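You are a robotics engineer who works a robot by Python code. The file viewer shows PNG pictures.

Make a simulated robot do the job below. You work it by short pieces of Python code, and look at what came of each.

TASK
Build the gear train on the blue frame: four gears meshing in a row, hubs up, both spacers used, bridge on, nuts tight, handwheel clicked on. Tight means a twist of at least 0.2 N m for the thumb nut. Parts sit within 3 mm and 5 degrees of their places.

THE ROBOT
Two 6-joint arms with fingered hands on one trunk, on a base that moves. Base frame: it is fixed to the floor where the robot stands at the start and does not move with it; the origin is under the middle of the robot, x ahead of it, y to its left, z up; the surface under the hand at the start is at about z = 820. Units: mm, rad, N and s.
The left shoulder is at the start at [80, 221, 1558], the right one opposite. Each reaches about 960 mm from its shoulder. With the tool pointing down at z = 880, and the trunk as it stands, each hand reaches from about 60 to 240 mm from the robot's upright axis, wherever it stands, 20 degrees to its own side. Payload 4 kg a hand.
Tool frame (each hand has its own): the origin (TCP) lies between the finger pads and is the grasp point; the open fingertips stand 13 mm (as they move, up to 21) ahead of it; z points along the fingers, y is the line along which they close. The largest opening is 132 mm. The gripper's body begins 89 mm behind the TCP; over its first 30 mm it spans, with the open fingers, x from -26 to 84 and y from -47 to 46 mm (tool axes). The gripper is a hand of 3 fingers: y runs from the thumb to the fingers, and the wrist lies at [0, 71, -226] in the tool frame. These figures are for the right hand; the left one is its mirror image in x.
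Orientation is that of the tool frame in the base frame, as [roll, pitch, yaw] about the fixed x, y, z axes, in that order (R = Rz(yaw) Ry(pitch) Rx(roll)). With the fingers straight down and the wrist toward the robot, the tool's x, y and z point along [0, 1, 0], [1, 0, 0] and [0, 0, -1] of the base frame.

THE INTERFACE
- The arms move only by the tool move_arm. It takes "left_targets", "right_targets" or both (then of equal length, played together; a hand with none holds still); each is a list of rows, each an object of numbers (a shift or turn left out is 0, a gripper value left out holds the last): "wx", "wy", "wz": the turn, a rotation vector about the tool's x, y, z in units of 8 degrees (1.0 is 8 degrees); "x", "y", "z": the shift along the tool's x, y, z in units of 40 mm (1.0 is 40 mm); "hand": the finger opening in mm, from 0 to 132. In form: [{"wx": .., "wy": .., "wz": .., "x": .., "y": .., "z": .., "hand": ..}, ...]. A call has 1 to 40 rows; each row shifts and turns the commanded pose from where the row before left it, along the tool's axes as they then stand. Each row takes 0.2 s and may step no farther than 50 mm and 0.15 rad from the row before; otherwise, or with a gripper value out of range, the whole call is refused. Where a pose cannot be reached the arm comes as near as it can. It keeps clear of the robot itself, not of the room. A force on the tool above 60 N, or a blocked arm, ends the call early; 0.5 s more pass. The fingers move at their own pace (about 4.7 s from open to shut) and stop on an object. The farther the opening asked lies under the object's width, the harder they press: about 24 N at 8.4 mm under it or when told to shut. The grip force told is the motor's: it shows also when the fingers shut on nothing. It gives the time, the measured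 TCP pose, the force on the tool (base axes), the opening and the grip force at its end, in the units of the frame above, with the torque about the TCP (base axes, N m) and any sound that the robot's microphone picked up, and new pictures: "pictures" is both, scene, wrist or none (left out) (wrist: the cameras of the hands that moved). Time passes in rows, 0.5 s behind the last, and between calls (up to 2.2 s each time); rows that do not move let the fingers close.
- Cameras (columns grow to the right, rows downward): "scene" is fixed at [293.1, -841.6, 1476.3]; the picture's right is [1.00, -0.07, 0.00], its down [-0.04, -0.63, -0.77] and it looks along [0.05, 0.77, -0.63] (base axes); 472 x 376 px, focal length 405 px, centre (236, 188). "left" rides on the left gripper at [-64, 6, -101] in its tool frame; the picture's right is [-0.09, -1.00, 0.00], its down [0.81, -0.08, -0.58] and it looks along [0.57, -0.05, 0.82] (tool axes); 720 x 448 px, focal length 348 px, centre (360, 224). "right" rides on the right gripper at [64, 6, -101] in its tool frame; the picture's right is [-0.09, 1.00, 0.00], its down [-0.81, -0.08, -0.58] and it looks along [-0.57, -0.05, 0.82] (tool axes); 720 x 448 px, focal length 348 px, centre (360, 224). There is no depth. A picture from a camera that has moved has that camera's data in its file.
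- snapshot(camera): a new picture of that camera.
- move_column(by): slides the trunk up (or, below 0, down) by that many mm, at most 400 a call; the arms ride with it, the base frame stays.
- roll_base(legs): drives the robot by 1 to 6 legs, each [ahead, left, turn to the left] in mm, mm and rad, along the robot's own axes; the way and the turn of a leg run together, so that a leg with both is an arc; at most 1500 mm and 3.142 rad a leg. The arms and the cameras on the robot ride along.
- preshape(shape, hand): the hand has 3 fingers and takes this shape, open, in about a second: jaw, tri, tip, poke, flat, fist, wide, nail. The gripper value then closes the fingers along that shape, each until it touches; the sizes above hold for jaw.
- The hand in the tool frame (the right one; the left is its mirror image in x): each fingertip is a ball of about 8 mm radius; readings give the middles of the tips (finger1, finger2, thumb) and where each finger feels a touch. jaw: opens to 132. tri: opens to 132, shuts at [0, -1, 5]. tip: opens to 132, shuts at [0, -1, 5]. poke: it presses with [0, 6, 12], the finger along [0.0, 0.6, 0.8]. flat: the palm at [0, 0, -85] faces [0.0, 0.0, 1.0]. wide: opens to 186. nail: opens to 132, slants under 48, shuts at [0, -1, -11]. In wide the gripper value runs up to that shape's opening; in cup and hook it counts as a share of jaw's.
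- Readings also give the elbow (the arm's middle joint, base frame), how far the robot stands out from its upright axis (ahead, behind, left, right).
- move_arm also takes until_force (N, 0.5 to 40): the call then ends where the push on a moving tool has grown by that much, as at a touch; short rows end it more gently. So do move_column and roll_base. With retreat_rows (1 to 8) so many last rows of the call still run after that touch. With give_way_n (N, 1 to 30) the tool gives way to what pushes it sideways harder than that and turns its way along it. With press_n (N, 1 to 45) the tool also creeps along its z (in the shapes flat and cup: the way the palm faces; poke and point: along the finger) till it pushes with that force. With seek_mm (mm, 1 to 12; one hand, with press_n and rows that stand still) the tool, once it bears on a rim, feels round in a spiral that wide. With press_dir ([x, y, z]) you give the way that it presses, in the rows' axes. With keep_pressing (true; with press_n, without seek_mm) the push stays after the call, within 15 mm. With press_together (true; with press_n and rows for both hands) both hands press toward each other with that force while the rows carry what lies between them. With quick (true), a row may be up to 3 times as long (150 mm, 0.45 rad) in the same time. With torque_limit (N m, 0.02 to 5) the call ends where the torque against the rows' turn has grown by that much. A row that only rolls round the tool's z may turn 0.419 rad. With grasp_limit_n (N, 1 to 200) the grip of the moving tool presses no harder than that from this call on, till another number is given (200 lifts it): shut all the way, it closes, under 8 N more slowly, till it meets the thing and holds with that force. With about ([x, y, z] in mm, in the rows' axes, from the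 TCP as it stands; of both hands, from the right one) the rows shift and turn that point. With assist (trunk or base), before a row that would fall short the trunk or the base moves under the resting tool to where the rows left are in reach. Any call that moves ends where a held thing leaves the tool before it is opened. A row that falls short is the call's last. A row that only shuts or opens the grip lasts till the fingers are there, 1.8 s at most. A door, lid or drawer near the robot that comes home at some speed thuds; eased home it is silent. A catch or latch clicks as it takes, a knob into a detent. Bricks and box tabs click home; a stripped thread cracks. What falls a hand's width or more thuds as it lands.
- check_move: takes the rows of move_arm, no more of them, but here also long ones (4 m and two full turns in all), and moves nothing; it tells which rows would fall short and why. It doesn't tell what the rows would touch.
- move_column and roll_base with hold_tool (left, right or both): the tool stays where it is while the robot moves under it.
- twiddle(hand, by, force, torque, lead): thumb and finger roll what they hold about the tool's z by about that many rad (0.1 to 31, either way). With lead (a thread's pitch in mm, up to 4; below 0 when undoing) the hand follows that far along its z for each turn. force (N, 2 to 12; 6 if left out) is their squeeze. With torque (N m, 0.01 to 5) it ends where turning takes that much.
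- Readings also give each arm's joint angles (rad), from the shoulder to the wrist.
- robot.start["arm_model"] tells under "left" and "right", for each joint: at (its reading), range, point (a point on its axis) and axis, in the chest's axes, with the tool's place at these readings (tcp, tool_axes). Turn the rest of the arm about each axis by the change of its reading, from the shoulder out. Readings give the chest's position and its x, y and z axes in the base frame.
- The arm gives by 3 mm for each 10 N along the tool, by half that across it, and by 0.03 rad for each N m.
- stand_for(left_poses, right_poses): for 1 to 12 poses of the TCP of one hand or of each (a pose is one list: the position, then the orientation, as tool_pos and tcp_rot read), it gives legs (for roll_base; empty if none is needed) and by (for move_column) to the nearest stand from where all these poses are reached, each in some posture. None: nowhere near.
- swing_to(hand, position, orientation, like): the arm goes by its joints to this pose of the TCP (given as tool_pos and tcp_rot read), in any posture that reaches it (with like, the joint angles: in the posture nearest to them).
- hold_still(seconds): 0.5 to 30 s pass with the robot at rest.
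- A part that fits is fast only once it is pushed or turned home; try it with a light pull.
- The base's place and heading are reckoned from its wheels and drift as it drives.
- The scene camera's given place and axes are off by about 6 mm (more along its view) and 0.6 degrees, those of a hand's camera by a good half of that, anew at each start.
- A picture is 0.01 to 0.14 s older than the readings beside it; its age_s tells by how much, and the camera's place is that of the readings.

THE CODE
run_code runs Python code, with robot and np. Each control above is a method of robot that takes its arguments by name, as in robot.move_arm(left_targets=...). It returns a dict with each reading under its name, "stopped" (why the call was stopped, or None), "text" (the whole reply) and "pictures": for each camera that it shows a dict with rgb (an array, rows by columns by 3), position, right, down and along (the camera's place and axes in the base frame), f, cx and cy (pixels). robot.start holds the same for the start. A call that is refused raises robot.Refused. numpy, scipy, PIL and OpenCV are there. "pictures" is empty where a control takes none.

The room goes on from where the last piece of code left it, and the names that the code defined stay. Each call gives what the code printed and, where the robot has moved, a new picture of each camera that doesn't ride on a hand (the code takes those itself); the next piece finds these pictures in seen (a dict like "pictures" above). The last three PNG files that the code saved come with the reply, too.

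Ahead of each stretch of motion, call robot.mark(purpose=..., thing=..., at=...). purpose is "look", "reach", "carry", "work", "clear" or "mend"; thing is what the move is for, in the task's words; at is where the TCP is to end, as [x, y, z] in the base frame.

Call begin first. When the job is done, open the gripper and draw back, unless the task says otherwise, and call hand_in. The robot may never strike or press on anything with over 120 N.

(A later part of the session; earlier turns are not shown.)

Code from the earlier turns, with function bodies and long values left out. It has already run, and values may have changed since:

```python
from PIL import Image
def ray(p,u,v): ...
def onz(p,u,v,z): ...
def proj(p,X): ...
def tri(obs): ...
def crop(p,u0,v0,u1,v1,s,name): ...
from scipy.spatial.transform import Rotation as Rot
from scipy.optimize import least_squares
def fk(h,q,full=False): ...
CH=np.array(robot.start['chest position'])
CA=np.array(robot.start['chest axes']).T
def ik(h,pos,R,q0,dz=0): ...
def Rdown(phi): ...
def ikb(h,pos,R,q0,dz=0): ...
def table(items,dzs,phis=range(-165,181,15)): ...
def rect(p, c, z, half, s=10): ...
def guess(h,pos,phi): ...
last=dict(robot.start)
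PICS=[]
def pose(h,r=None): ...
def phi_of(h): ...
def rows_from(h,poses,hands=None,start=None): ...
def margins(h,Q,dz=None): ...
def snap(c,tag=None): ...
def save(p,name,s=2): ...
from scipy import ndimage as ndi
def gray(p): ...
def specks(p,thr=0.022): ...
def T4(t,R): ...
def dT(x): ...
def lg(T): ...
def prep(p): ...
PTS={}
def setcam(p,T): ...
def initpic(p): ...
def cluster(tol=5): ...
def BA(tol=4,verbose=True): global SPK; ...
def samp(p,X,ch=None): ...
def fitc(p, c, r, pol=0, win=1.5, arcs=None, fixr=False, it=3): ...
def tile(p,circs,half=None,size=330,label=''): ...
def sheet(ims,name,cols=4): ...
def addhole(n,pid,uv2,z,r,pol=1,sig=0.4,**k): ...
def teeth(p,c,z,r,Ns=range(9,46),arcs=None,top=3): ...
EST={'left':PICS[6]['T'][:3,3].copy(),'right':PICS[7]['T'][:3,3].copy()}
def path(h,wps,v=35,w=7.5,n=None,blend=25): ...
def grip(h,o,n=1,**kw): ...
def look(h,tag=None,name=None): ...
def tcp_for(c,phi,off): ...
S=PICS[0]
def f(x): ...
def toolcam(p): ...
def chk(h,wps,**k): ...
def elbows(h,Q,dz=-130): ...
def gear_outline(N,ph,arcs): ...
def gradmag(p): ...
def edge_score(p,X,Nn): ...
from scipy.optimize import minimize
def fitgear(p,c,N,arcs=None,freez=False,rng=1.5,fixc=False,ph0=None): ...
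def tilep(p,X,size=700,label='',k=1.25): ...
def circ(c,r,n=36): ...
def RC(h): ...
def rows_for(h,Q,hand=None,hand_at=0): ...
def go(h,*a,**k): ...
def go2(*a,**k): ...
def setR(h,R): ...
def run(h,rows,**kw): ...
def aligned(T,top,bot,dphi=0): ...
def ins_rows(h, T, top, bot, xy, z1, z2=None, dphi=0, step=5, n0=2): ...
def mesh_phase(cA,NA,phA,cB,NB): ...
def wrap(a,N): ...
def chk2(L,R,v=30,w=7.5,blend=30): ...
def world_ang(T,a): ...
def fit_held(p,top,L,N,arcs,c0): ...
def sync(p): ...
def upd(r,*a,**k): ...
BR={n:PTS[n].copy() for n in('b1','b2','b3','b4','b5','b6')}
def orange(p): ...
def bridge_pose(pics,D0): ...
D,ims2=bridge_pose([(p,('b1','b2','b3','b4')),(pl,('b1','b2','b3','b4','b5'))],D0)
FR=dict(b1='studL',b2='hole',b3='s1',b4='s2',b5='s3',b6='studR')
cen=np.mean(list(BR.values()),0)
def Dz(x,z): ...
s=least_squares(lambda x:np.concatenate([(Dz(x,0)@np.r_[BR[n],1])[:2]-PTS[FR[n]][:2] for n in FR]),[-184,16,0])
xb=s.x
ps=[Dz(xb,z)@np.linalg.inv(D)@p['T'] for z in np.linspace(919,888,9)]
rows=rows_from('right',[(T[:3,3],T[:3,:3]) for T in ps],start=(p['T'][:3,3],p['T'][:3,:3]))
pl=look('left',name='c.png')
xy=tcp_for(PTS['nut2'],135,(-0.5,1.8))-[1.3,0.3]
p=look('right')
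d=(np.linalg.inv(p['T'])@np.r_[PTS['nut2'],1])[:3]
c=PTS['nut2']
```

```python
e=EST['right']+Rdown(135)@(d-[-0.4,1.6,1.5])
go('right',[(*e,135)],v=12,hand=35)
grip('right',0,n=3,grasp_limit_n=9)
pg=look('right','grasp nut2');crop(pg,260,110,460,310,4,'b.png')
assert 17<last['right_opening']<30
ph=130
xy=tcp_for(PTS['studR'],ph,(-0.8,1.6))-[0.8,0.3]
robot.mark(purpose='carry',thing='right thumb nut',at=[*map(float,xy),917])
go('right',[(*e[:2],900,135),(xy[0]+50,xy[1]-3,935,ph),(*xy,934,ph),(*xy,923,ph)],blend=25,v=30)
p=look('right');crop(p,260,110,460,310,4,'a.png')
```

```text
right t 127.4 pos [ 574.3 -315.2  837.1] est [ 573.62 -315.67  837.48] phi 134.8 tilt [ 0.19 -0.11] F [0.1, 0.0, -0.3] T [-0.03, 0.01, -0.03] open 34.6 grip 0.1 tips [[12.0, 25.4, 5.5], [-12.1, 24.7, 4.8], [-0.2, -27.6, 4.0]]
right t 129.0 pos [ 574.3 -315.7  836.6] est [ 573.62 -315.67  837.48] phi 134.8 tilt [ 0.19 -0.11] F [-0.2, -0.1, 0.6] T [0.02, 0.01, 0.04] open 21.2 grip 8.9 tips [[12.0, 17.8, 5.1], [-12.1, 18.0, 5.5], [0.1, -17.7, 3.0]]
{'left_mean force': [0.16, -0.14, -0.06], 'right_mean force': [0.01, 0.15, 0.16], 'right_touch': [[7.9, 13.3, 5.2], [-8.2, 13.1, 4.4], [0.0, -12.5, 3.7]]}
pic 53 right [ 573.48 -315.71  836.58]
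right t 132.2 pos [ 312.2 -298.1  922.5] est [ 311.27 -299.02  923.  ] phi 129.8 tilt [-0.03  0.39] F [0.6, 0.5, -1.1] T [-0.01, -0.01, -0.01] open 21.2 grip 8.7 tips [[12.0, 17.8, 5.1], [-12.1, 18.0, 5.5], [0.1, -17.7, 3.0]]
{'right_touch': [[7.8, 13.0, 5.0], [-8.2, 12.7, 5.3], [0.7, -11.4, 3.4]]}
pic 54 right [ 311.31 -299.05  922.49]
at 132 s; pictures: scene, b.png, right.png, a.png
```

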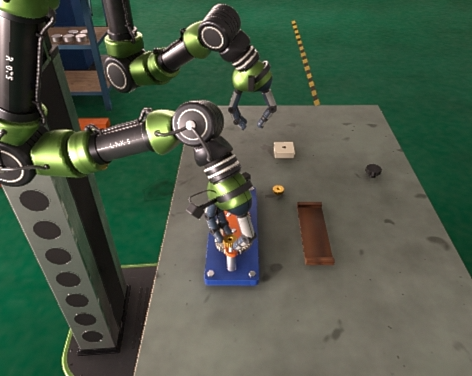

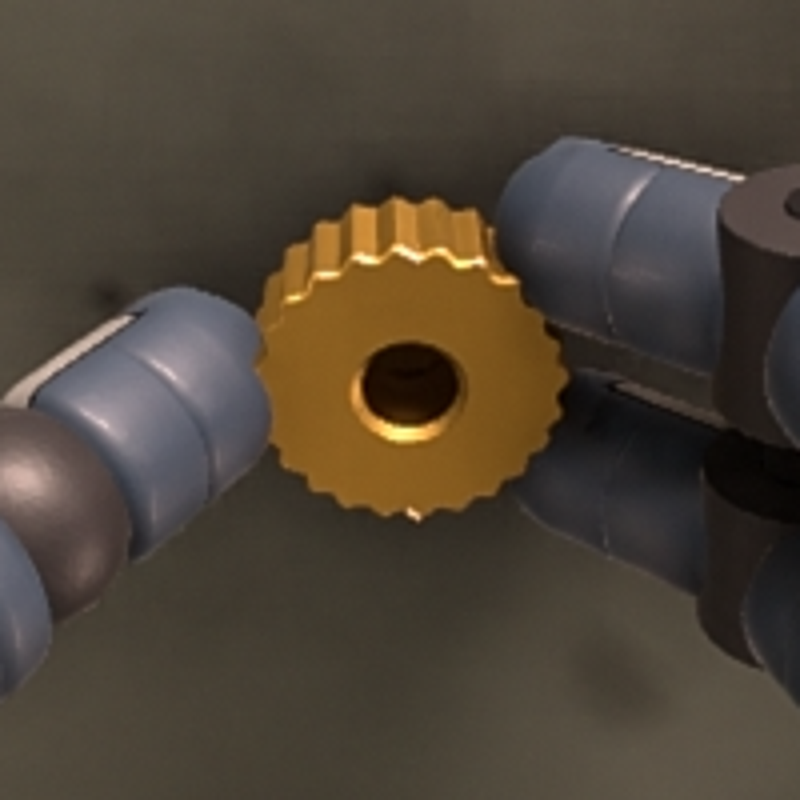

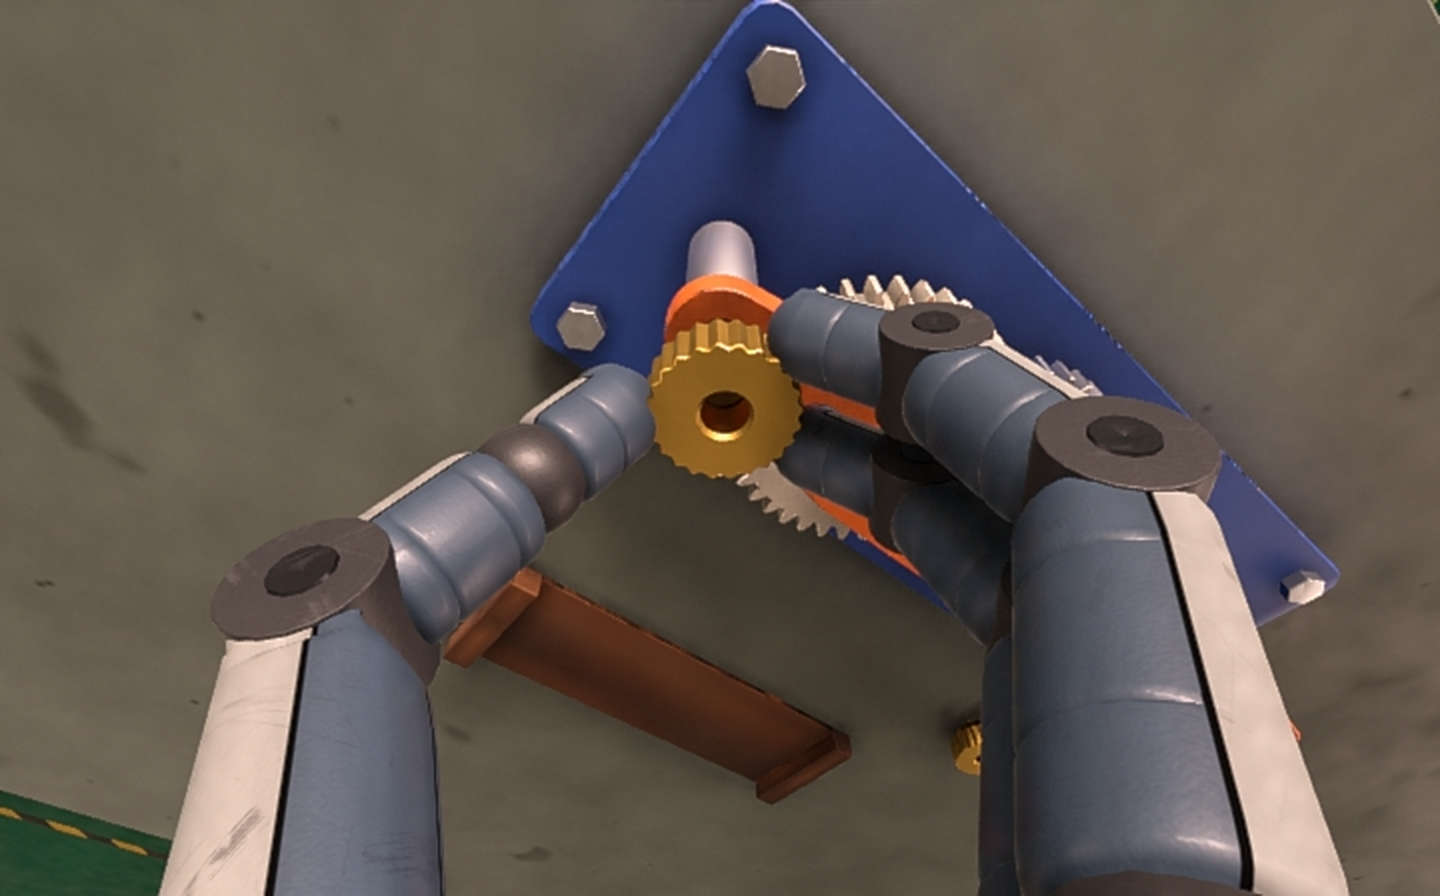

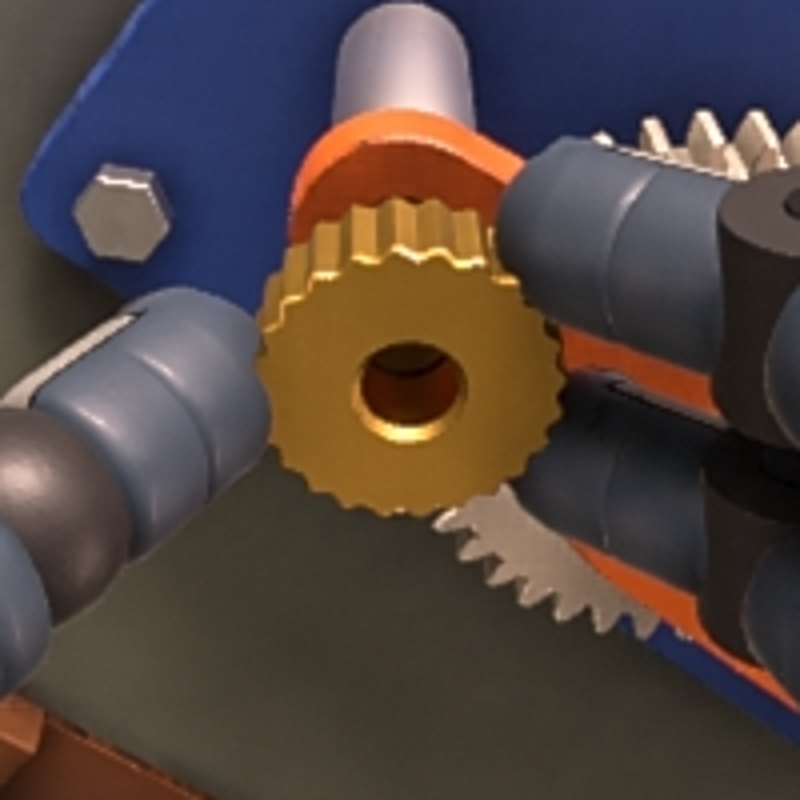

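```python
BA(2.5,False);print(p['T'][:3,3],p['x'],pg['T'][:3,3])
q=toolcam(p);zt=pg['T'][2,3]-PTS['nut2'][2]
cg_,r,e_=fitc(toolcam(pg),onz(q,260+411/4,110+384/4,zt),4.25,pol=1,win=0.7);print(cg_,r)
c,r,e_=fitc(q,cg_,4.25,pol=0,win=0.6);print(c,r,e_)
cp,rp,e_=fitc(p,np.r_[PTS['studR'][:2],836],9,pol=-1,win=1.5,arcs=[(140,305)],fixr=True);print('post foot',cp-PTS['studR'],rp,e_)
cp2,rp2,e_=fitc(PICS[16],np.r_[PTS['studR'][:2],836],9,pol=-1,win=1.5,arcs=[(130,270)],fixr=True);print('post foot 16',cp2-PTS['studR'],rp2,e_)
print('stud in tool',np.linalg.inv(p['T'])@np.r_[PTS['studR'],1])
sheet([tilep(q,np.r_[circ(c,r),circ(c-[0,0,.8],14),circ(c+[0,0,9],14)]),tilep(p,np.r_[circ(cp,9),circ(np.r_[PTS['studR'][:2],889.5],12),circ(PTS['studR'],4)])],'a.png')
```

```text
mounts {'left': array([ 3.89, -2.34,  0.88, -0.82, -3.26, -0.59]), 'right': array([ 0.67,  0.24, -1.83,  3.85,  0.31, -1.81])} sd [0.26 0.89 1.23 0.5  0.56 0.52 0.24 0.89 1.23 0.53 0.51 0.51 1.5 ] table 819.77 n 606 med err 0.114
[ 311.15 -299.13  922.27] [ 0.17  0.04  0.21  0.63  0.3  -0.79] [ 573.53 -315.51  836.85]
[-0.28  1.63  1.66] 4.429920216339578
[-0.26  1.65  1.66] 4.47289710106871 0.06307562271589351
post foot [ -0.27  -0.19 -65.41] 9 0.04553514036386286
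post foot 16 [ -0.43  -0.07 -65.41] 9 0.04311004049727707
stud in tool [-1.73  1.27 20.87  1.  ]
at 132 s; pictures: a.png
```

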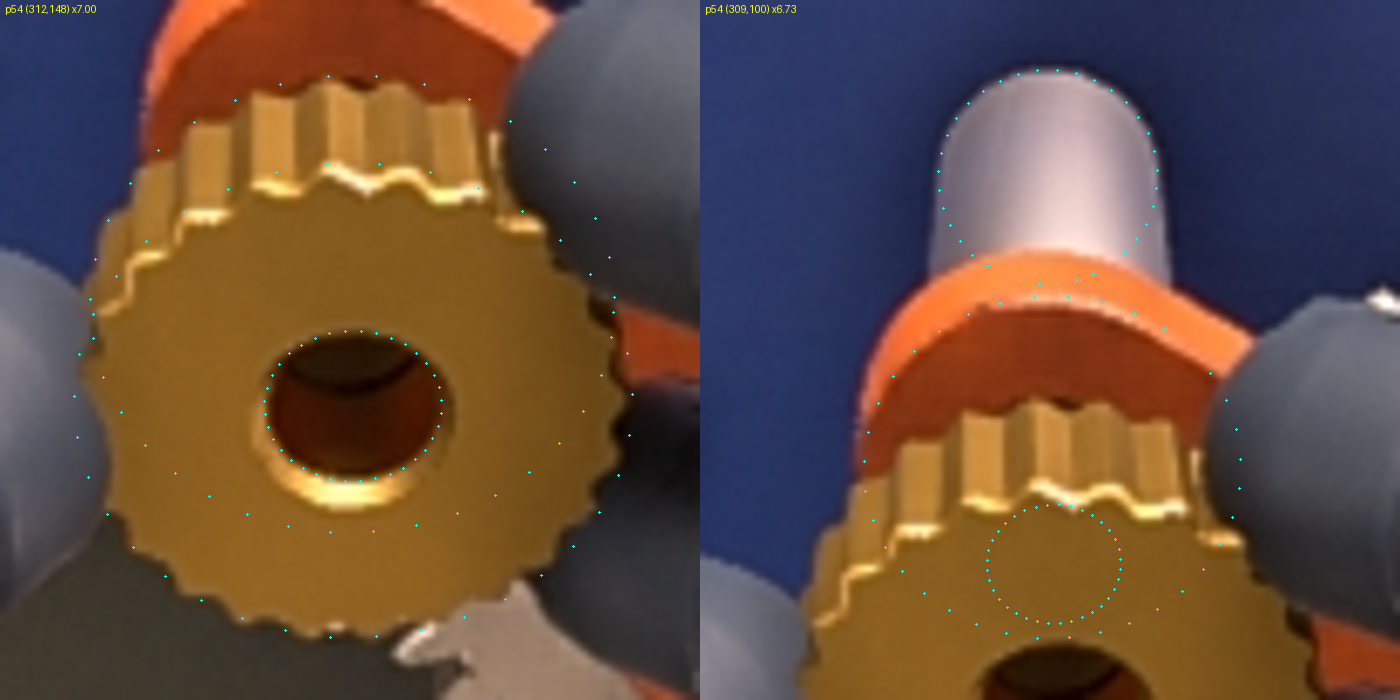

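```python
rows=ins_rows('right',p['T'],(-0.27,1.65,1.66),(-0.27,1.5,16.9),PTS['studR'],903.5,890,step=2)
r=run('right',rows,until_force=3)
p=look('right');crop(p,260,110,460,310,4,'a.png')
```

```text
STOPPED stopped in row 9 (right hand): the force on the tool changed by as much as was asked; the commanded pose now lies on the row's line, as far along as the tool got
right t 134.7 pos [ 314.3 -298.8  911.3] est [ 312.63 -298.36  907.61] phi 129.9 tilt [-0.12  0.32] F [-1.3, 0.5, 0.7] T [0.0, 0.02, 0.01] open 21.2 grip 8.5 tips [[12.0, 17.8, 5.1], [-12.6, 17.0, 4.7], [-0.1, -18.8, 4.0]]
{'right_touch': [[7.9, 13.3, 5.1], [-8.4, 11.6, 4.9], [0.3, -11.4, 4.7]], 'stopped in row 9 (right hand)': "the force on the tool changed by as much as was asked; the commanded pose now lies on the row's line, as far along as the tool got"}
pic 55 right [ 313.02 -297.66  911.31]
at 135 s; pictures: scene, right.png, a.png
```

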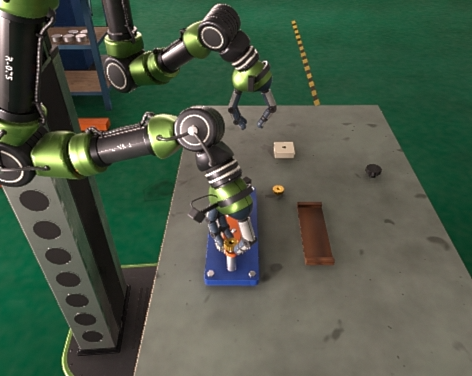

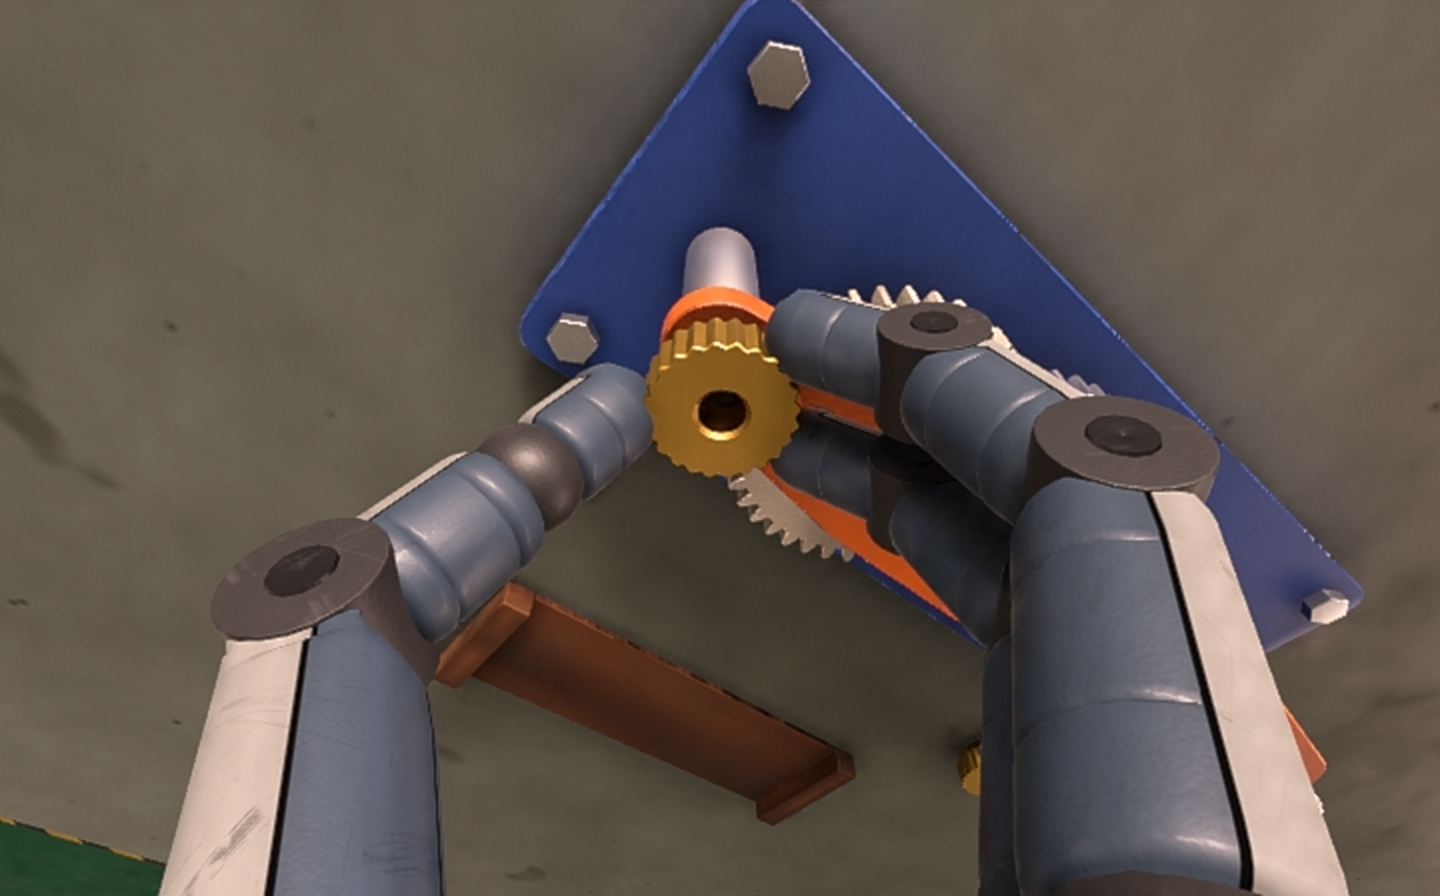

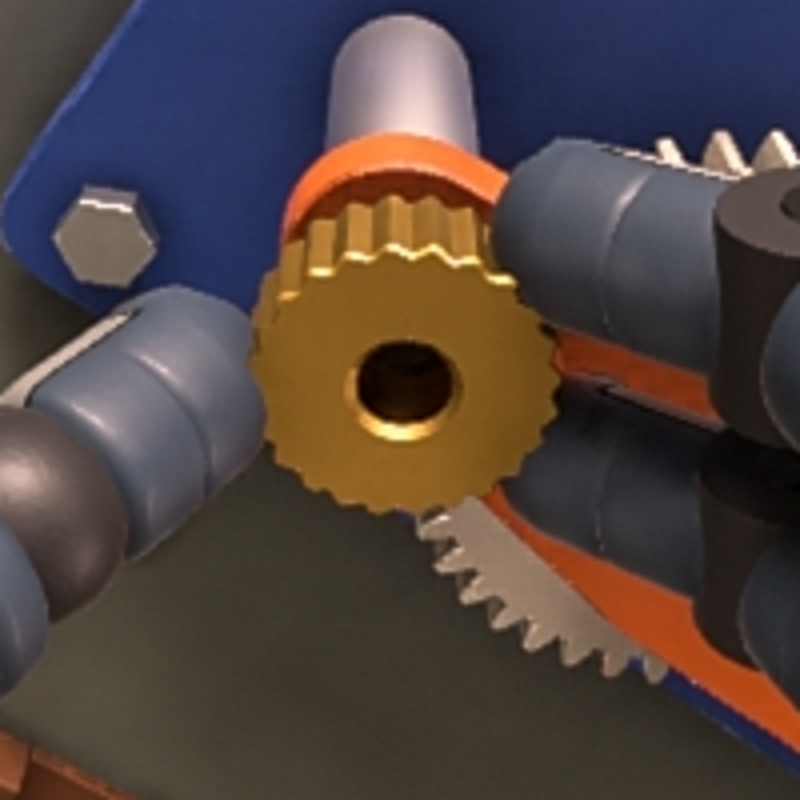

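```python
robot.mark(purpose='work',thing='right thumb nut',at=[313,-298,906.5])
r=robot.twiddle(hand='right',by=31,lead=1.25,torque=0.3,force=8);upd(r,('right',));print(r['text'][-900:])
p=look('right');crop(p,260,110,460,310,4,'a.png')
```

```text
STOPPED the arm has no room for the strokes
right t 137.5 pos [ 313.9 -299.3  911.2] est [ 312.63 -298.36  911.8 ] phi 99.8 tilt [-0.07  0.43] F [-1.6, -2.2, 0.4] T [-0.02, 0.01, 0.05] open 21.5 grip 8.0 tips [[12.0, 17.8, 5.1], [-12.6, 17.0, 4.7], [-0.1, -18.8, 4.0]]
{'right_touch': [[8.6, 13.1, 5.3], [-8.0, 12.5, 5.1], [0.1, -11.7, 3.6]], 'fingers rolled': 0.524, 'strokes': 1}
 4.2]]
left_joint angles: [-0.653, -0.134, 0.0, 2.297, -0.305, -1.524, -2.749]
left_elbow: [68.1, 228.2, 1051.8]
right_tool_pos: [313.9, -299.3, 911.2]
right_tcp_rot: [3.134, 0.0, -2.971]
right_force: [-1.6, -2.2, 0.4]
right_ft_torque: [-0.02, 0.01, 0.05]
right_opening: 21.5
right_gripper_force: 8.0
right_shape: tip
right_fingertips: [[12.0, 17.8, 5.1], [-12.6, 17.0, 4.7], [-0.1, -18.8, 4.0]]
right_touch: [[8.6, 13.1, 5.3], [-8.0, 12.5, 5.1], [0.1, -11.7, 3.6]]
right_joint angles: [0.038, -0.417, 0.0, 2.295, -0.679, -1.677, -1.927]
right_elbow: [-36.3, -216.7, 1070.7]
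trunk travel left (down, up): [-681.0, 159.0]
robot x, y, heading: [-0.6, 2.5, 0.003]
stands out: [448.0, 290.0, 320.0, 362.0]
chest position: [0.6, -1.3, 1427.7]
chest axes: [[1.0, -0.0001, -0.0005], [0.0001, 1.0, 0.0006], [0.0005, -0.0006, 1.0]]
fingers rolled: 0.524
strokes: 1
stopped: the arm has no room for the strokes
pic 56 right [ 312.6  -298.55  911.62]
at 138 s; pictures: scene, right.png, a.png
```

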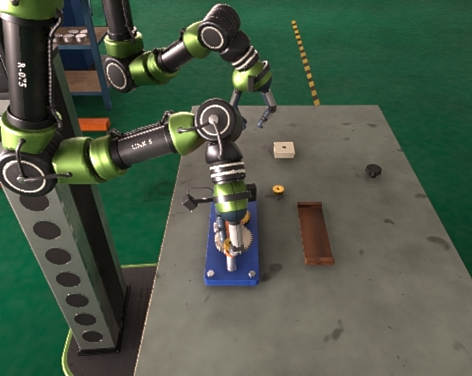

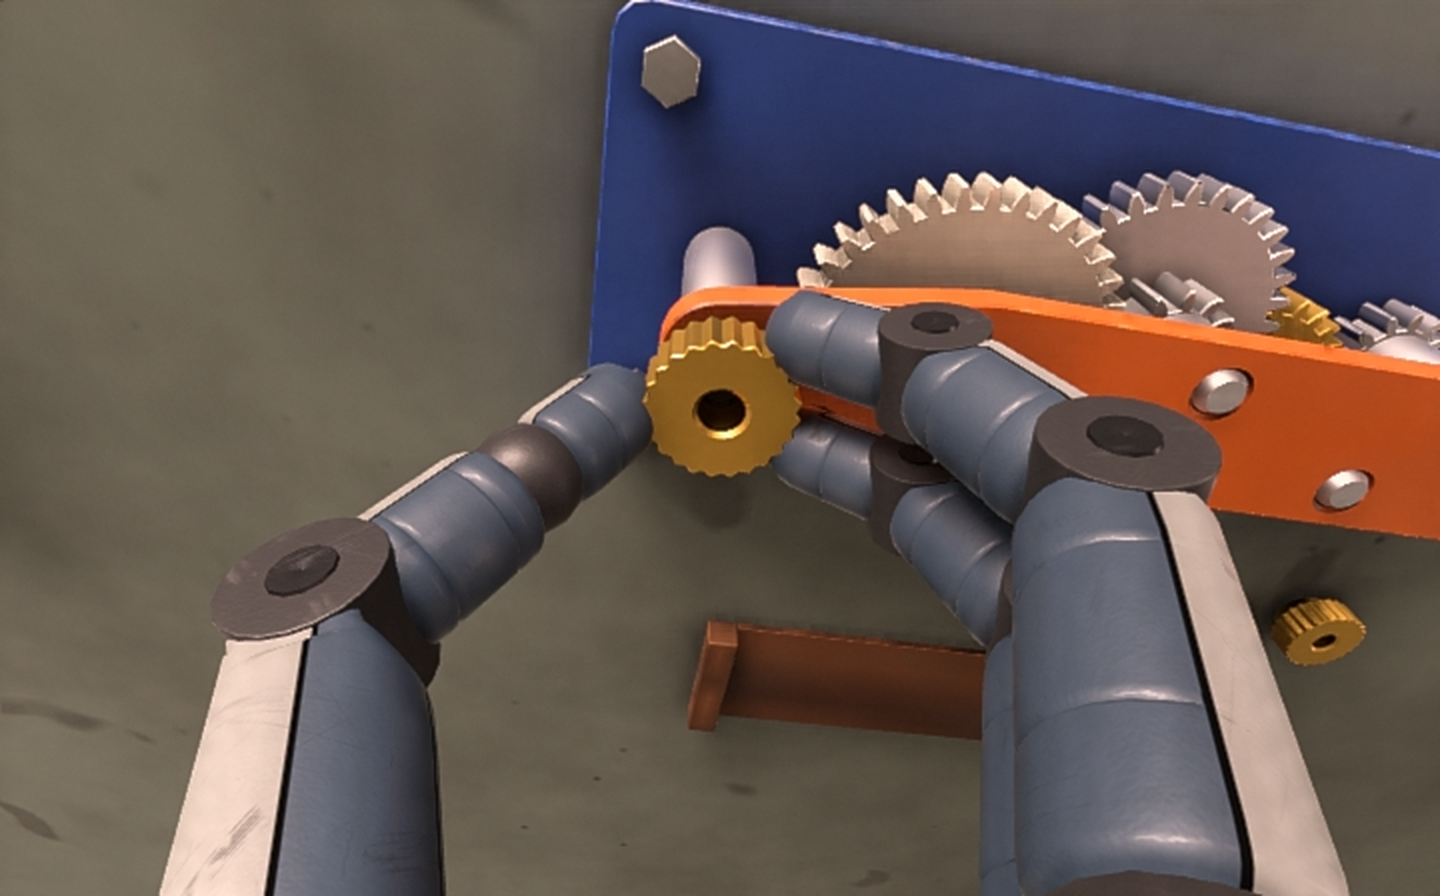

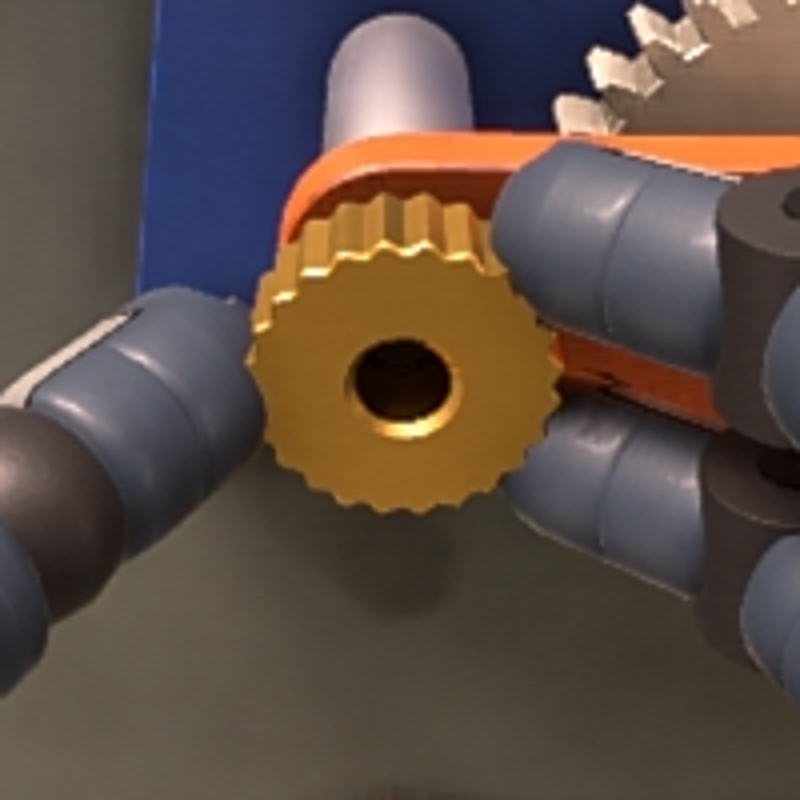

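```python
print(r['text'][:600])
def prange(h,c,dz,dx=0,phi0=100):
    out=[]
    for sg in(-1,1):
        pos=np.array(c,float)+[dx,0,0];q,e,m=ikb(h,pos,Rdown(phi0),guess(h,pos,phi0),dz);ph=phi0
        while abs(ph-phi0)<400:
            q,e,m=ik(h,pos,Rdown(ph+sg*5),q,dz);el=CA@fk(h,q,True)[2][3]+CH
            if e>1e-3 or m<0.04 or (abs(el[1])<192 and el[0]<120):break
            ph+=sg*5
        out.append(ph)
    return out
for dz in(-130,-60,0,20):
    print(dz,'R/R',prange('right',(312,-297,911),dz),'L/R',prange('left',(312,-297,911),dz,phi0=-190),'L/L',prange('left',(332,-58,911),dz,phi0=-180),'R/L',prange('right',(332,-58,911),dz,phi0=160))
for dx in(100,150,200,250):
    print('back',dx,[(dz,prange('right',(312,-297,911),dz,dx),prange('left',(332,-58,911),dz,dx,-170),prange('right',(332,-58,911),dz,dx,140)) for dz in(-60,-20,20)])
```

```text
t: 137.5
left_tool_pos: [383.7, 30.2, 985.6]
left_tcp_rot: [-3.138, 0.004, -1.743]
left_force: [-0.5, 0.7, 1.1]
left_ft_torque: [-0.02, 0.01, -0.01]
left_opening: 24.4
left_gripper_force: 0.1
left_shape: jaw
left_fingertips: [[-11.7, 20.1, 5.3], [11.5, 20.6, 5.1], [-0.3, -21.3, 4.2]]
left_joint angles: [-0.653, -0.134, 0.0, 2.297, -0.305, -1.524, -2.749]
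left_elbow: [68.1, 228.2, 1051.8]
right_tool_pos: [313.9, -299.3, 911.2]
right_tcp_rot: [3.134, 0.0, -2.971]
right_force: [-1.6, -2.2, 0.4]
right_ft_torque: [-0.02, 0.01, 0.05]
right_opening: 21.5
right_gripper_force: 8.0
right_shape: tip
righ
-130 R/R [80, 140] L/R [-235, -135] L/L [-215, -155] R/L [130, 205]
-60 R/R [65, 140] L/R [-235, -105] L/L [-220, -145] R/L [115, 205]
0 R/R [50, 140] L/R [-235, -145] L/L [-220, -145] R/L [100, 205]
20 R/R [40, 140] L/R [-240, -160] L/L [-220, -150] R/L [90, 205]
back 100 [(-60, [65, 160], [-170, -110], [100, 195]), (-20, [55, 160], [-175, -95], [90, 195]), (20, [45, 160], [-180, -70], [75, 195])]
back 150 [(-60, [65, 160], [-205, -100], [95, 190]), (-20, [55, 160], [-205, -80], [80, 195]), (20, [40, 160], [-205, 135], [65, 195])]
back 200 [(-60, [60, 160], [-200, -80], [85, 190]), (-20, [50, 160], [-200, -50], [70, 190]), (20, [30, 160], [-205, -95], [-150, 190])]
back 250 [(-60, [55, 160], [-200, -80], [70, 190]), (-20, [35, 160], [-200, -105], [-155, 190]), (20, [-180, 160], [-200, -130], [75, 190])]
at 138 s; pictures: none, as the robot has not moved
```

```python
BA(2.5,False);sync(p);pr=p
X,e_=tri([(PICS[31],425,391),(PICS[29],424.5,366),(PICS[6],373.5,361),(PICS[4],371,276.5),(S,1120/3,507/3)]);print(X,e_)
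ims=[]
for i in(31,29,6,4):
    pp=PICS[i];ims.append(tilep(pp,np.r_[circ(X,22),circ(X-[0,0,12],22),circ(np.r_[X[:2],820],9)],600))
sheet(ims,'a.png',2)
sheet([Image.fromarray(np.clip(rect(PICS[i],X,X[2],30,10)*2.,0,255).astype(np.uint8)) for i in(31,29,6,4)],'b.png',2)
```

```text
mounts {'left': array([ 3.89, -2.31,  0.87, -0.84, -3.25, -0.67]), 'right': array([ 0.68,  0.17, -1.83,  3.67,  0.3 , -1.86])} sd [0.26 0.89 1.23 0.49 0.55 0.51 0.23 0.89 1.23 0.49 0.48 0.5  1.5 ] table 819.8 n 633 med err 0.116
sync right [ 312.38 -298.16  910.83] 99.83678058398732 [0.4  0.06 0.  ]
[708.95   2.83 842.8 ] [array([-0.3, -2.8]), array([ 0.1, -2.5]), array([-0.3,  2.1]), array([-0.2,  0.6]), array([ 0. , -0.2])]
at 138 s; pictures: a.png, b.png
```

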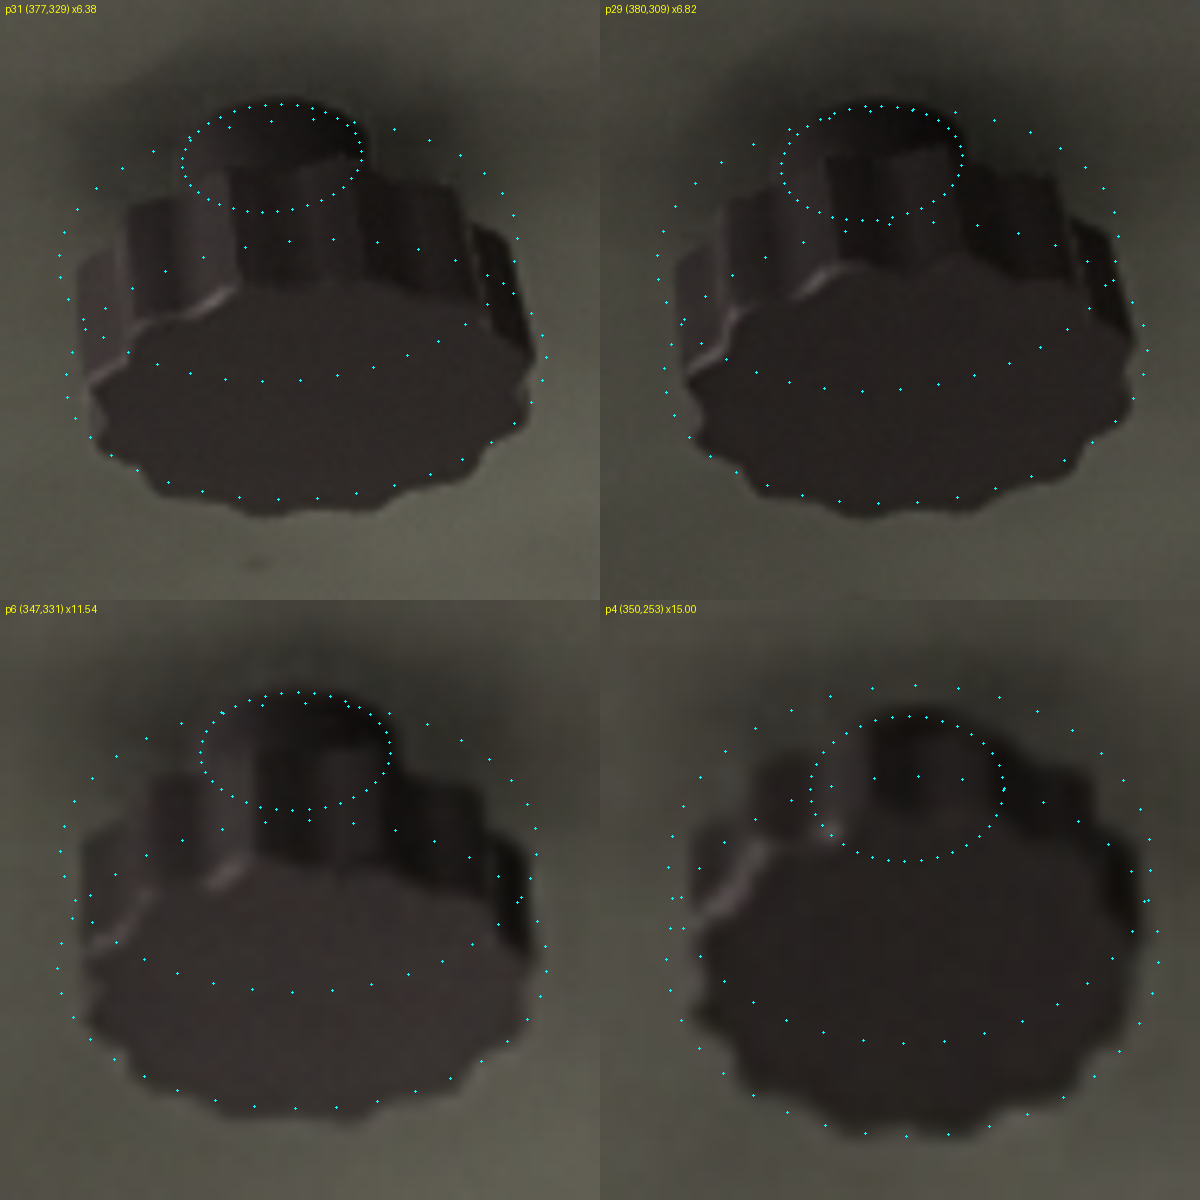

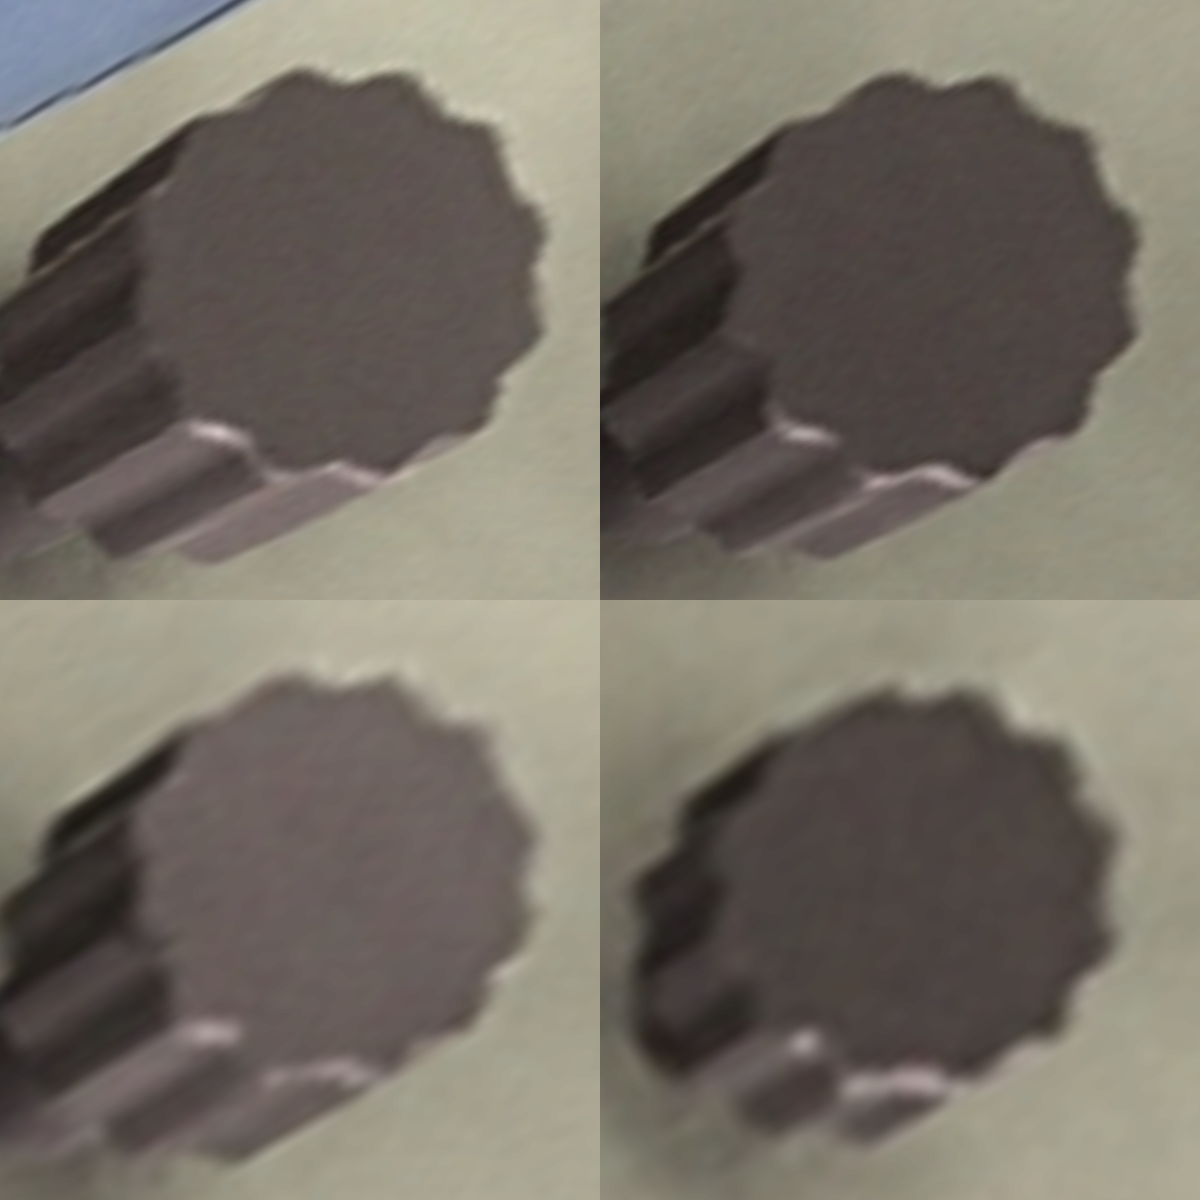

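```python
xy=tcp_for((709.3,3.3),-168,(0.7,1.2))
robot.mark(purpose='reach',thing='handwheel',at=[*map(float,xy),845])
go('left',[(xy[0]-25,xy[1]+2,905,-168),(*xy,864,-168)],hand=52,blend=30,v=30)
p=look('left');BA(2.5,False);print(p['T'][:3,3],last['chest position'])
Image.fromarray(np.clip(rect(p,(709.3,3.3),846,30,15)*2.,0,255).astype(np.uint8)).save('a.png')
```

```text
left t 141.1 pos [710.8   5.8 866.2] est [710.33   4.23 864.  ] phi -167.9 tilt [0.33 0.25] F [-0.3, 0.8, 0.2] T [0.0, 0.01, 0.01] open 52.0 grip 0.1 tips [[-11.8, 34.4, 5.5], [12.0, 34.2, 5.3], [0.1, -34.7, 3.6]]
{'right_touch': [[9.5, 13.0, 5.3], [-7.5, 12.1, 5.1], [0.4, -11.8, 4.2]]}
pic 57 left [711.01   4.9  865.37]
mounts {'left': array([ 3.89, -2.34,  0.89, -0.86, -3.28, -0.57]), 'right': array([ 0.71,  0.16, -1.83,  3.62,  0.22, -1.83])} sd [0.25 0.89 1.23 0.49 0.55 0.51 0.23 0.89 1.23 0.49 0.48 0.49 1.5 ] table 819.82 n 638 med err 0.116
[711.02   5.07 864.66] [2.7, -0.4, 1427.1]
at 141 s; pictures: scene, left.png, a.png
```

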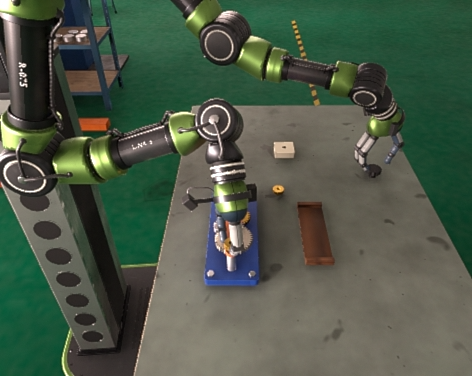

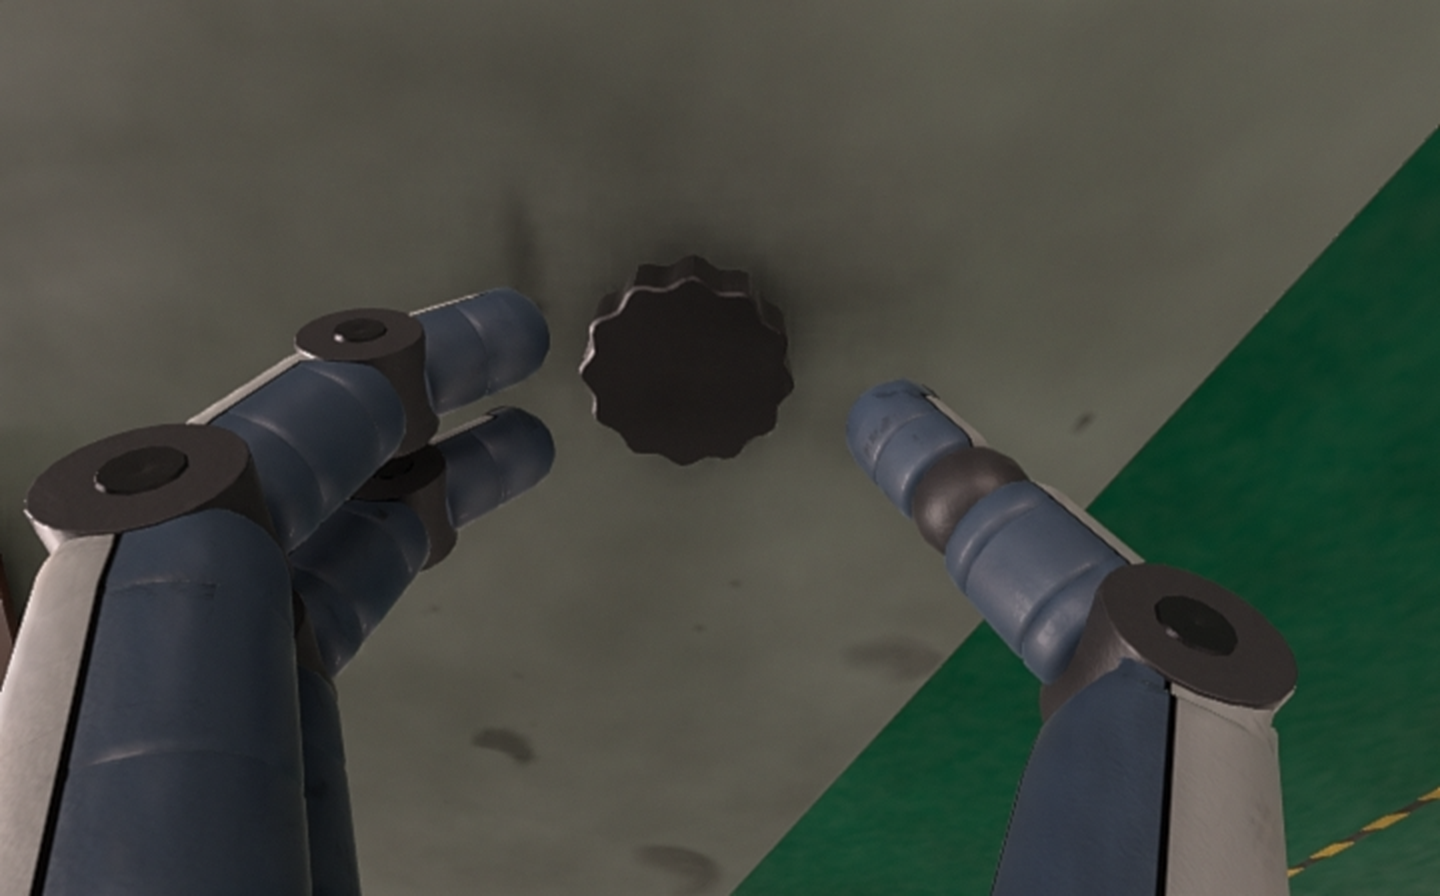

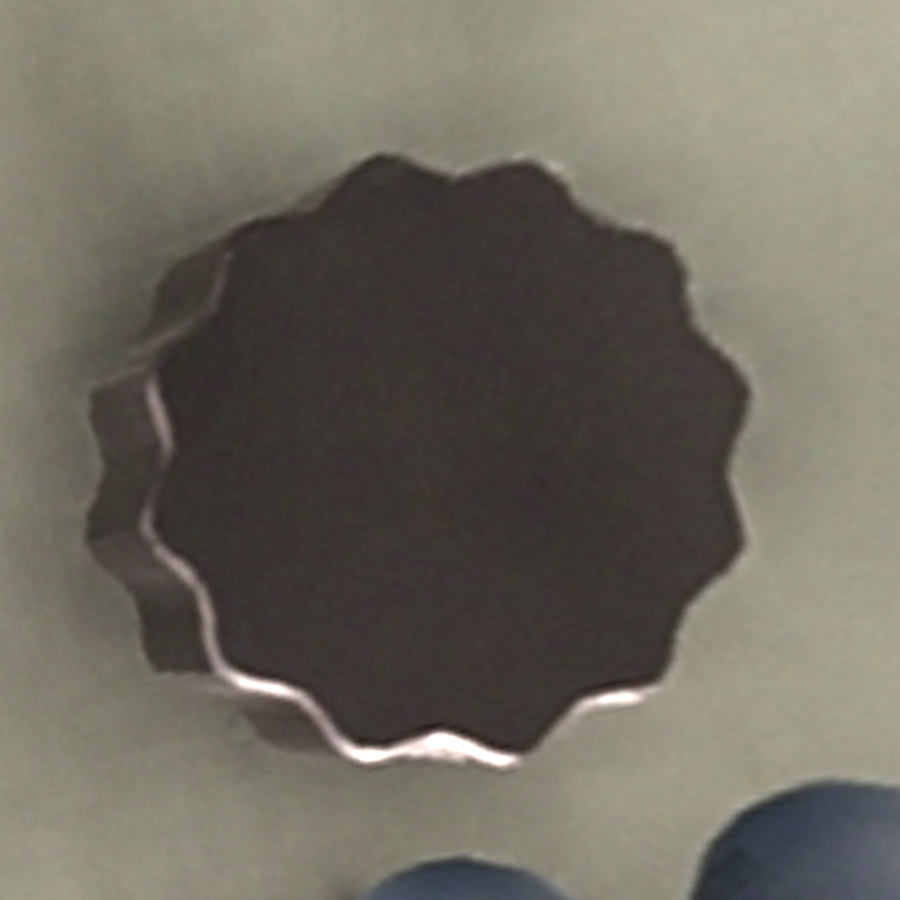

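```python
def lobes(R,ph,arcs=None):
    a=np.radians(np.concatenate([np.arange(s,e,2.5) for s,e in(arcs or[(0,360)])]));t=12*(a-np.radians(ph))
    r=R-0.95*(1-np.cos(t));dr=-0.95*12*np.sin(t);u=np.c_[np.cos(a),np.sin(a),0*a];v=np.c_[-np.sin(a),np.cos(a),0*a]
    n=u*r[:,None]-v*dr[:,None];return u*r[:,None],n/np.linalg.norm(n,axis=1,keepdims=True)
def fitlobe(p,c,ph0,R0=20.6,arcs=None,rng=2):
    c=np.array(c,float)
    def f(x):
        A,B=lobes(x[2],x[3]*3,arcs);return -edge_score(p,c+[x[0],x[1],0]+A,B)
    g=np.arange(-rng,rng+.1,.5);x0=np.array(min(((dx,dy,R0,ph/3) for dx in g for dy in g for ph in np.atleast_1d(ph0)),key=f))
    r=minimize(f,x0,method='Nelder-Mead',options=dict(initial_simplex=np.r_[[x0],x0+.3*np.eye(4)],xatol=.01));x=r.x;cc=c+[x[0],x[1],0]
    return cc,x[2],x[3]*3,cc+lobes(x[2],x[3]*3,arcs)[0]
ims=[]
for pp in(p,PICS[31],PICS[29],PICS[6]):
    cc,R_,ph_,X=fitlobe(pp,(708.7,3.5,846),12);pp['obs']['hw']=(*proj(pp,cc),0.4);print(pp['id'],cc,R_,ph_);ims.append(tilep(pp,X,400))
BA(2.5,False);sheet(ims,'a.png')
d=(np.linalg.inv(p['T'])@np.r_[PTS['hw'],1])[:3];print(PTS['hw'],d)
assert abs(PTS['hw'][2]-846)<2
e=EST['left']+Rdown(-168)@(d-[0.8,1.1,-1.3])
go('left',[(*e,-168)],v=12,hand=48)
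grip('left',0,n=3,grasp_limit_n=14)
pgh=look('left','grasp hw');crop(pgh,240,100,460,320,4,'b.png')
```

```text
57 [708.98   3.25 846.  ] 20.39889176286411 13.193214827253867
31 [708.78   3.75 846.  ] 20.38280700927204 12.637389055701224
29 [708.74   3.75 846.  ] 20.431149743817272 13.01239917040455
6 [709.13   3.61 846.  ] 20.28867836922855 12.875662505010638
mounts {'left': array([ 3.9 , -2.34,  0.89, -0.88, -3.29, -0.55]), 'right': array([ 0.71,  0.16, -1.83,  3.62,  0.22, -1.83])} sd [0.25 0.89 1.23 0.49 0.55 0.51 0.23 0.89 1.23 0.49 0.48 0.49 1.5 ] table 819.82 n 642 med err 0.117
[709.11   3.14 845.64] [ 1.59  2.43 19.  ]
left t 142.2 pos [708.    3.6 846.2] est [709.19   3.19 843.7 ] phi -168.0 tilt [0.23 0.17] F [-0.9, -0.4, 0.9] T [0.04, 0.02, -0.02] open 48.1 grip 0.1 tips [[-12.6, 32.0, 5.8], [13.0, 32.1, 5.7], [0.1, -33.9, 4.1]]
{'right_touch': [[8.5, 13.4, 5.1], [-7.3, 12.1, 4.8], [1.1, -12.8, 4.2]]}
left t 143.8 pos [708.1   3.6 846. ] est [709.19   3.19 843.7 ] phi -168.1 tilt [0.32 0.3 ] F [0.4, -0.3, -0.1] T [0.02, -0.03, 0.03] open 33.3 grip 14.1 tips [[-11.8, 23.0, 5.2], [12.4, 23.6, 5.1], [-0.3, -26.9, 4.2]]
{'left_mean force': [0.03, 0.06, 0.01], 'left_touch': [[-8.9, 18.0, 5.3], [9.6, 19.2, 5.1], [0.4, -20.1, 3.9]], 'right_mean force': [-2.9, -1.51, 0.47], 'right_touch': [[9.1, 13.5, 4.6], [-7.7, 11.6, 4.8], [1.3, -12.4, 3.2]]}
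pic 58 left [708.51   3.38 845.4 ]
at 144 s; pictures: scene, a.png, left.png, b.png
```

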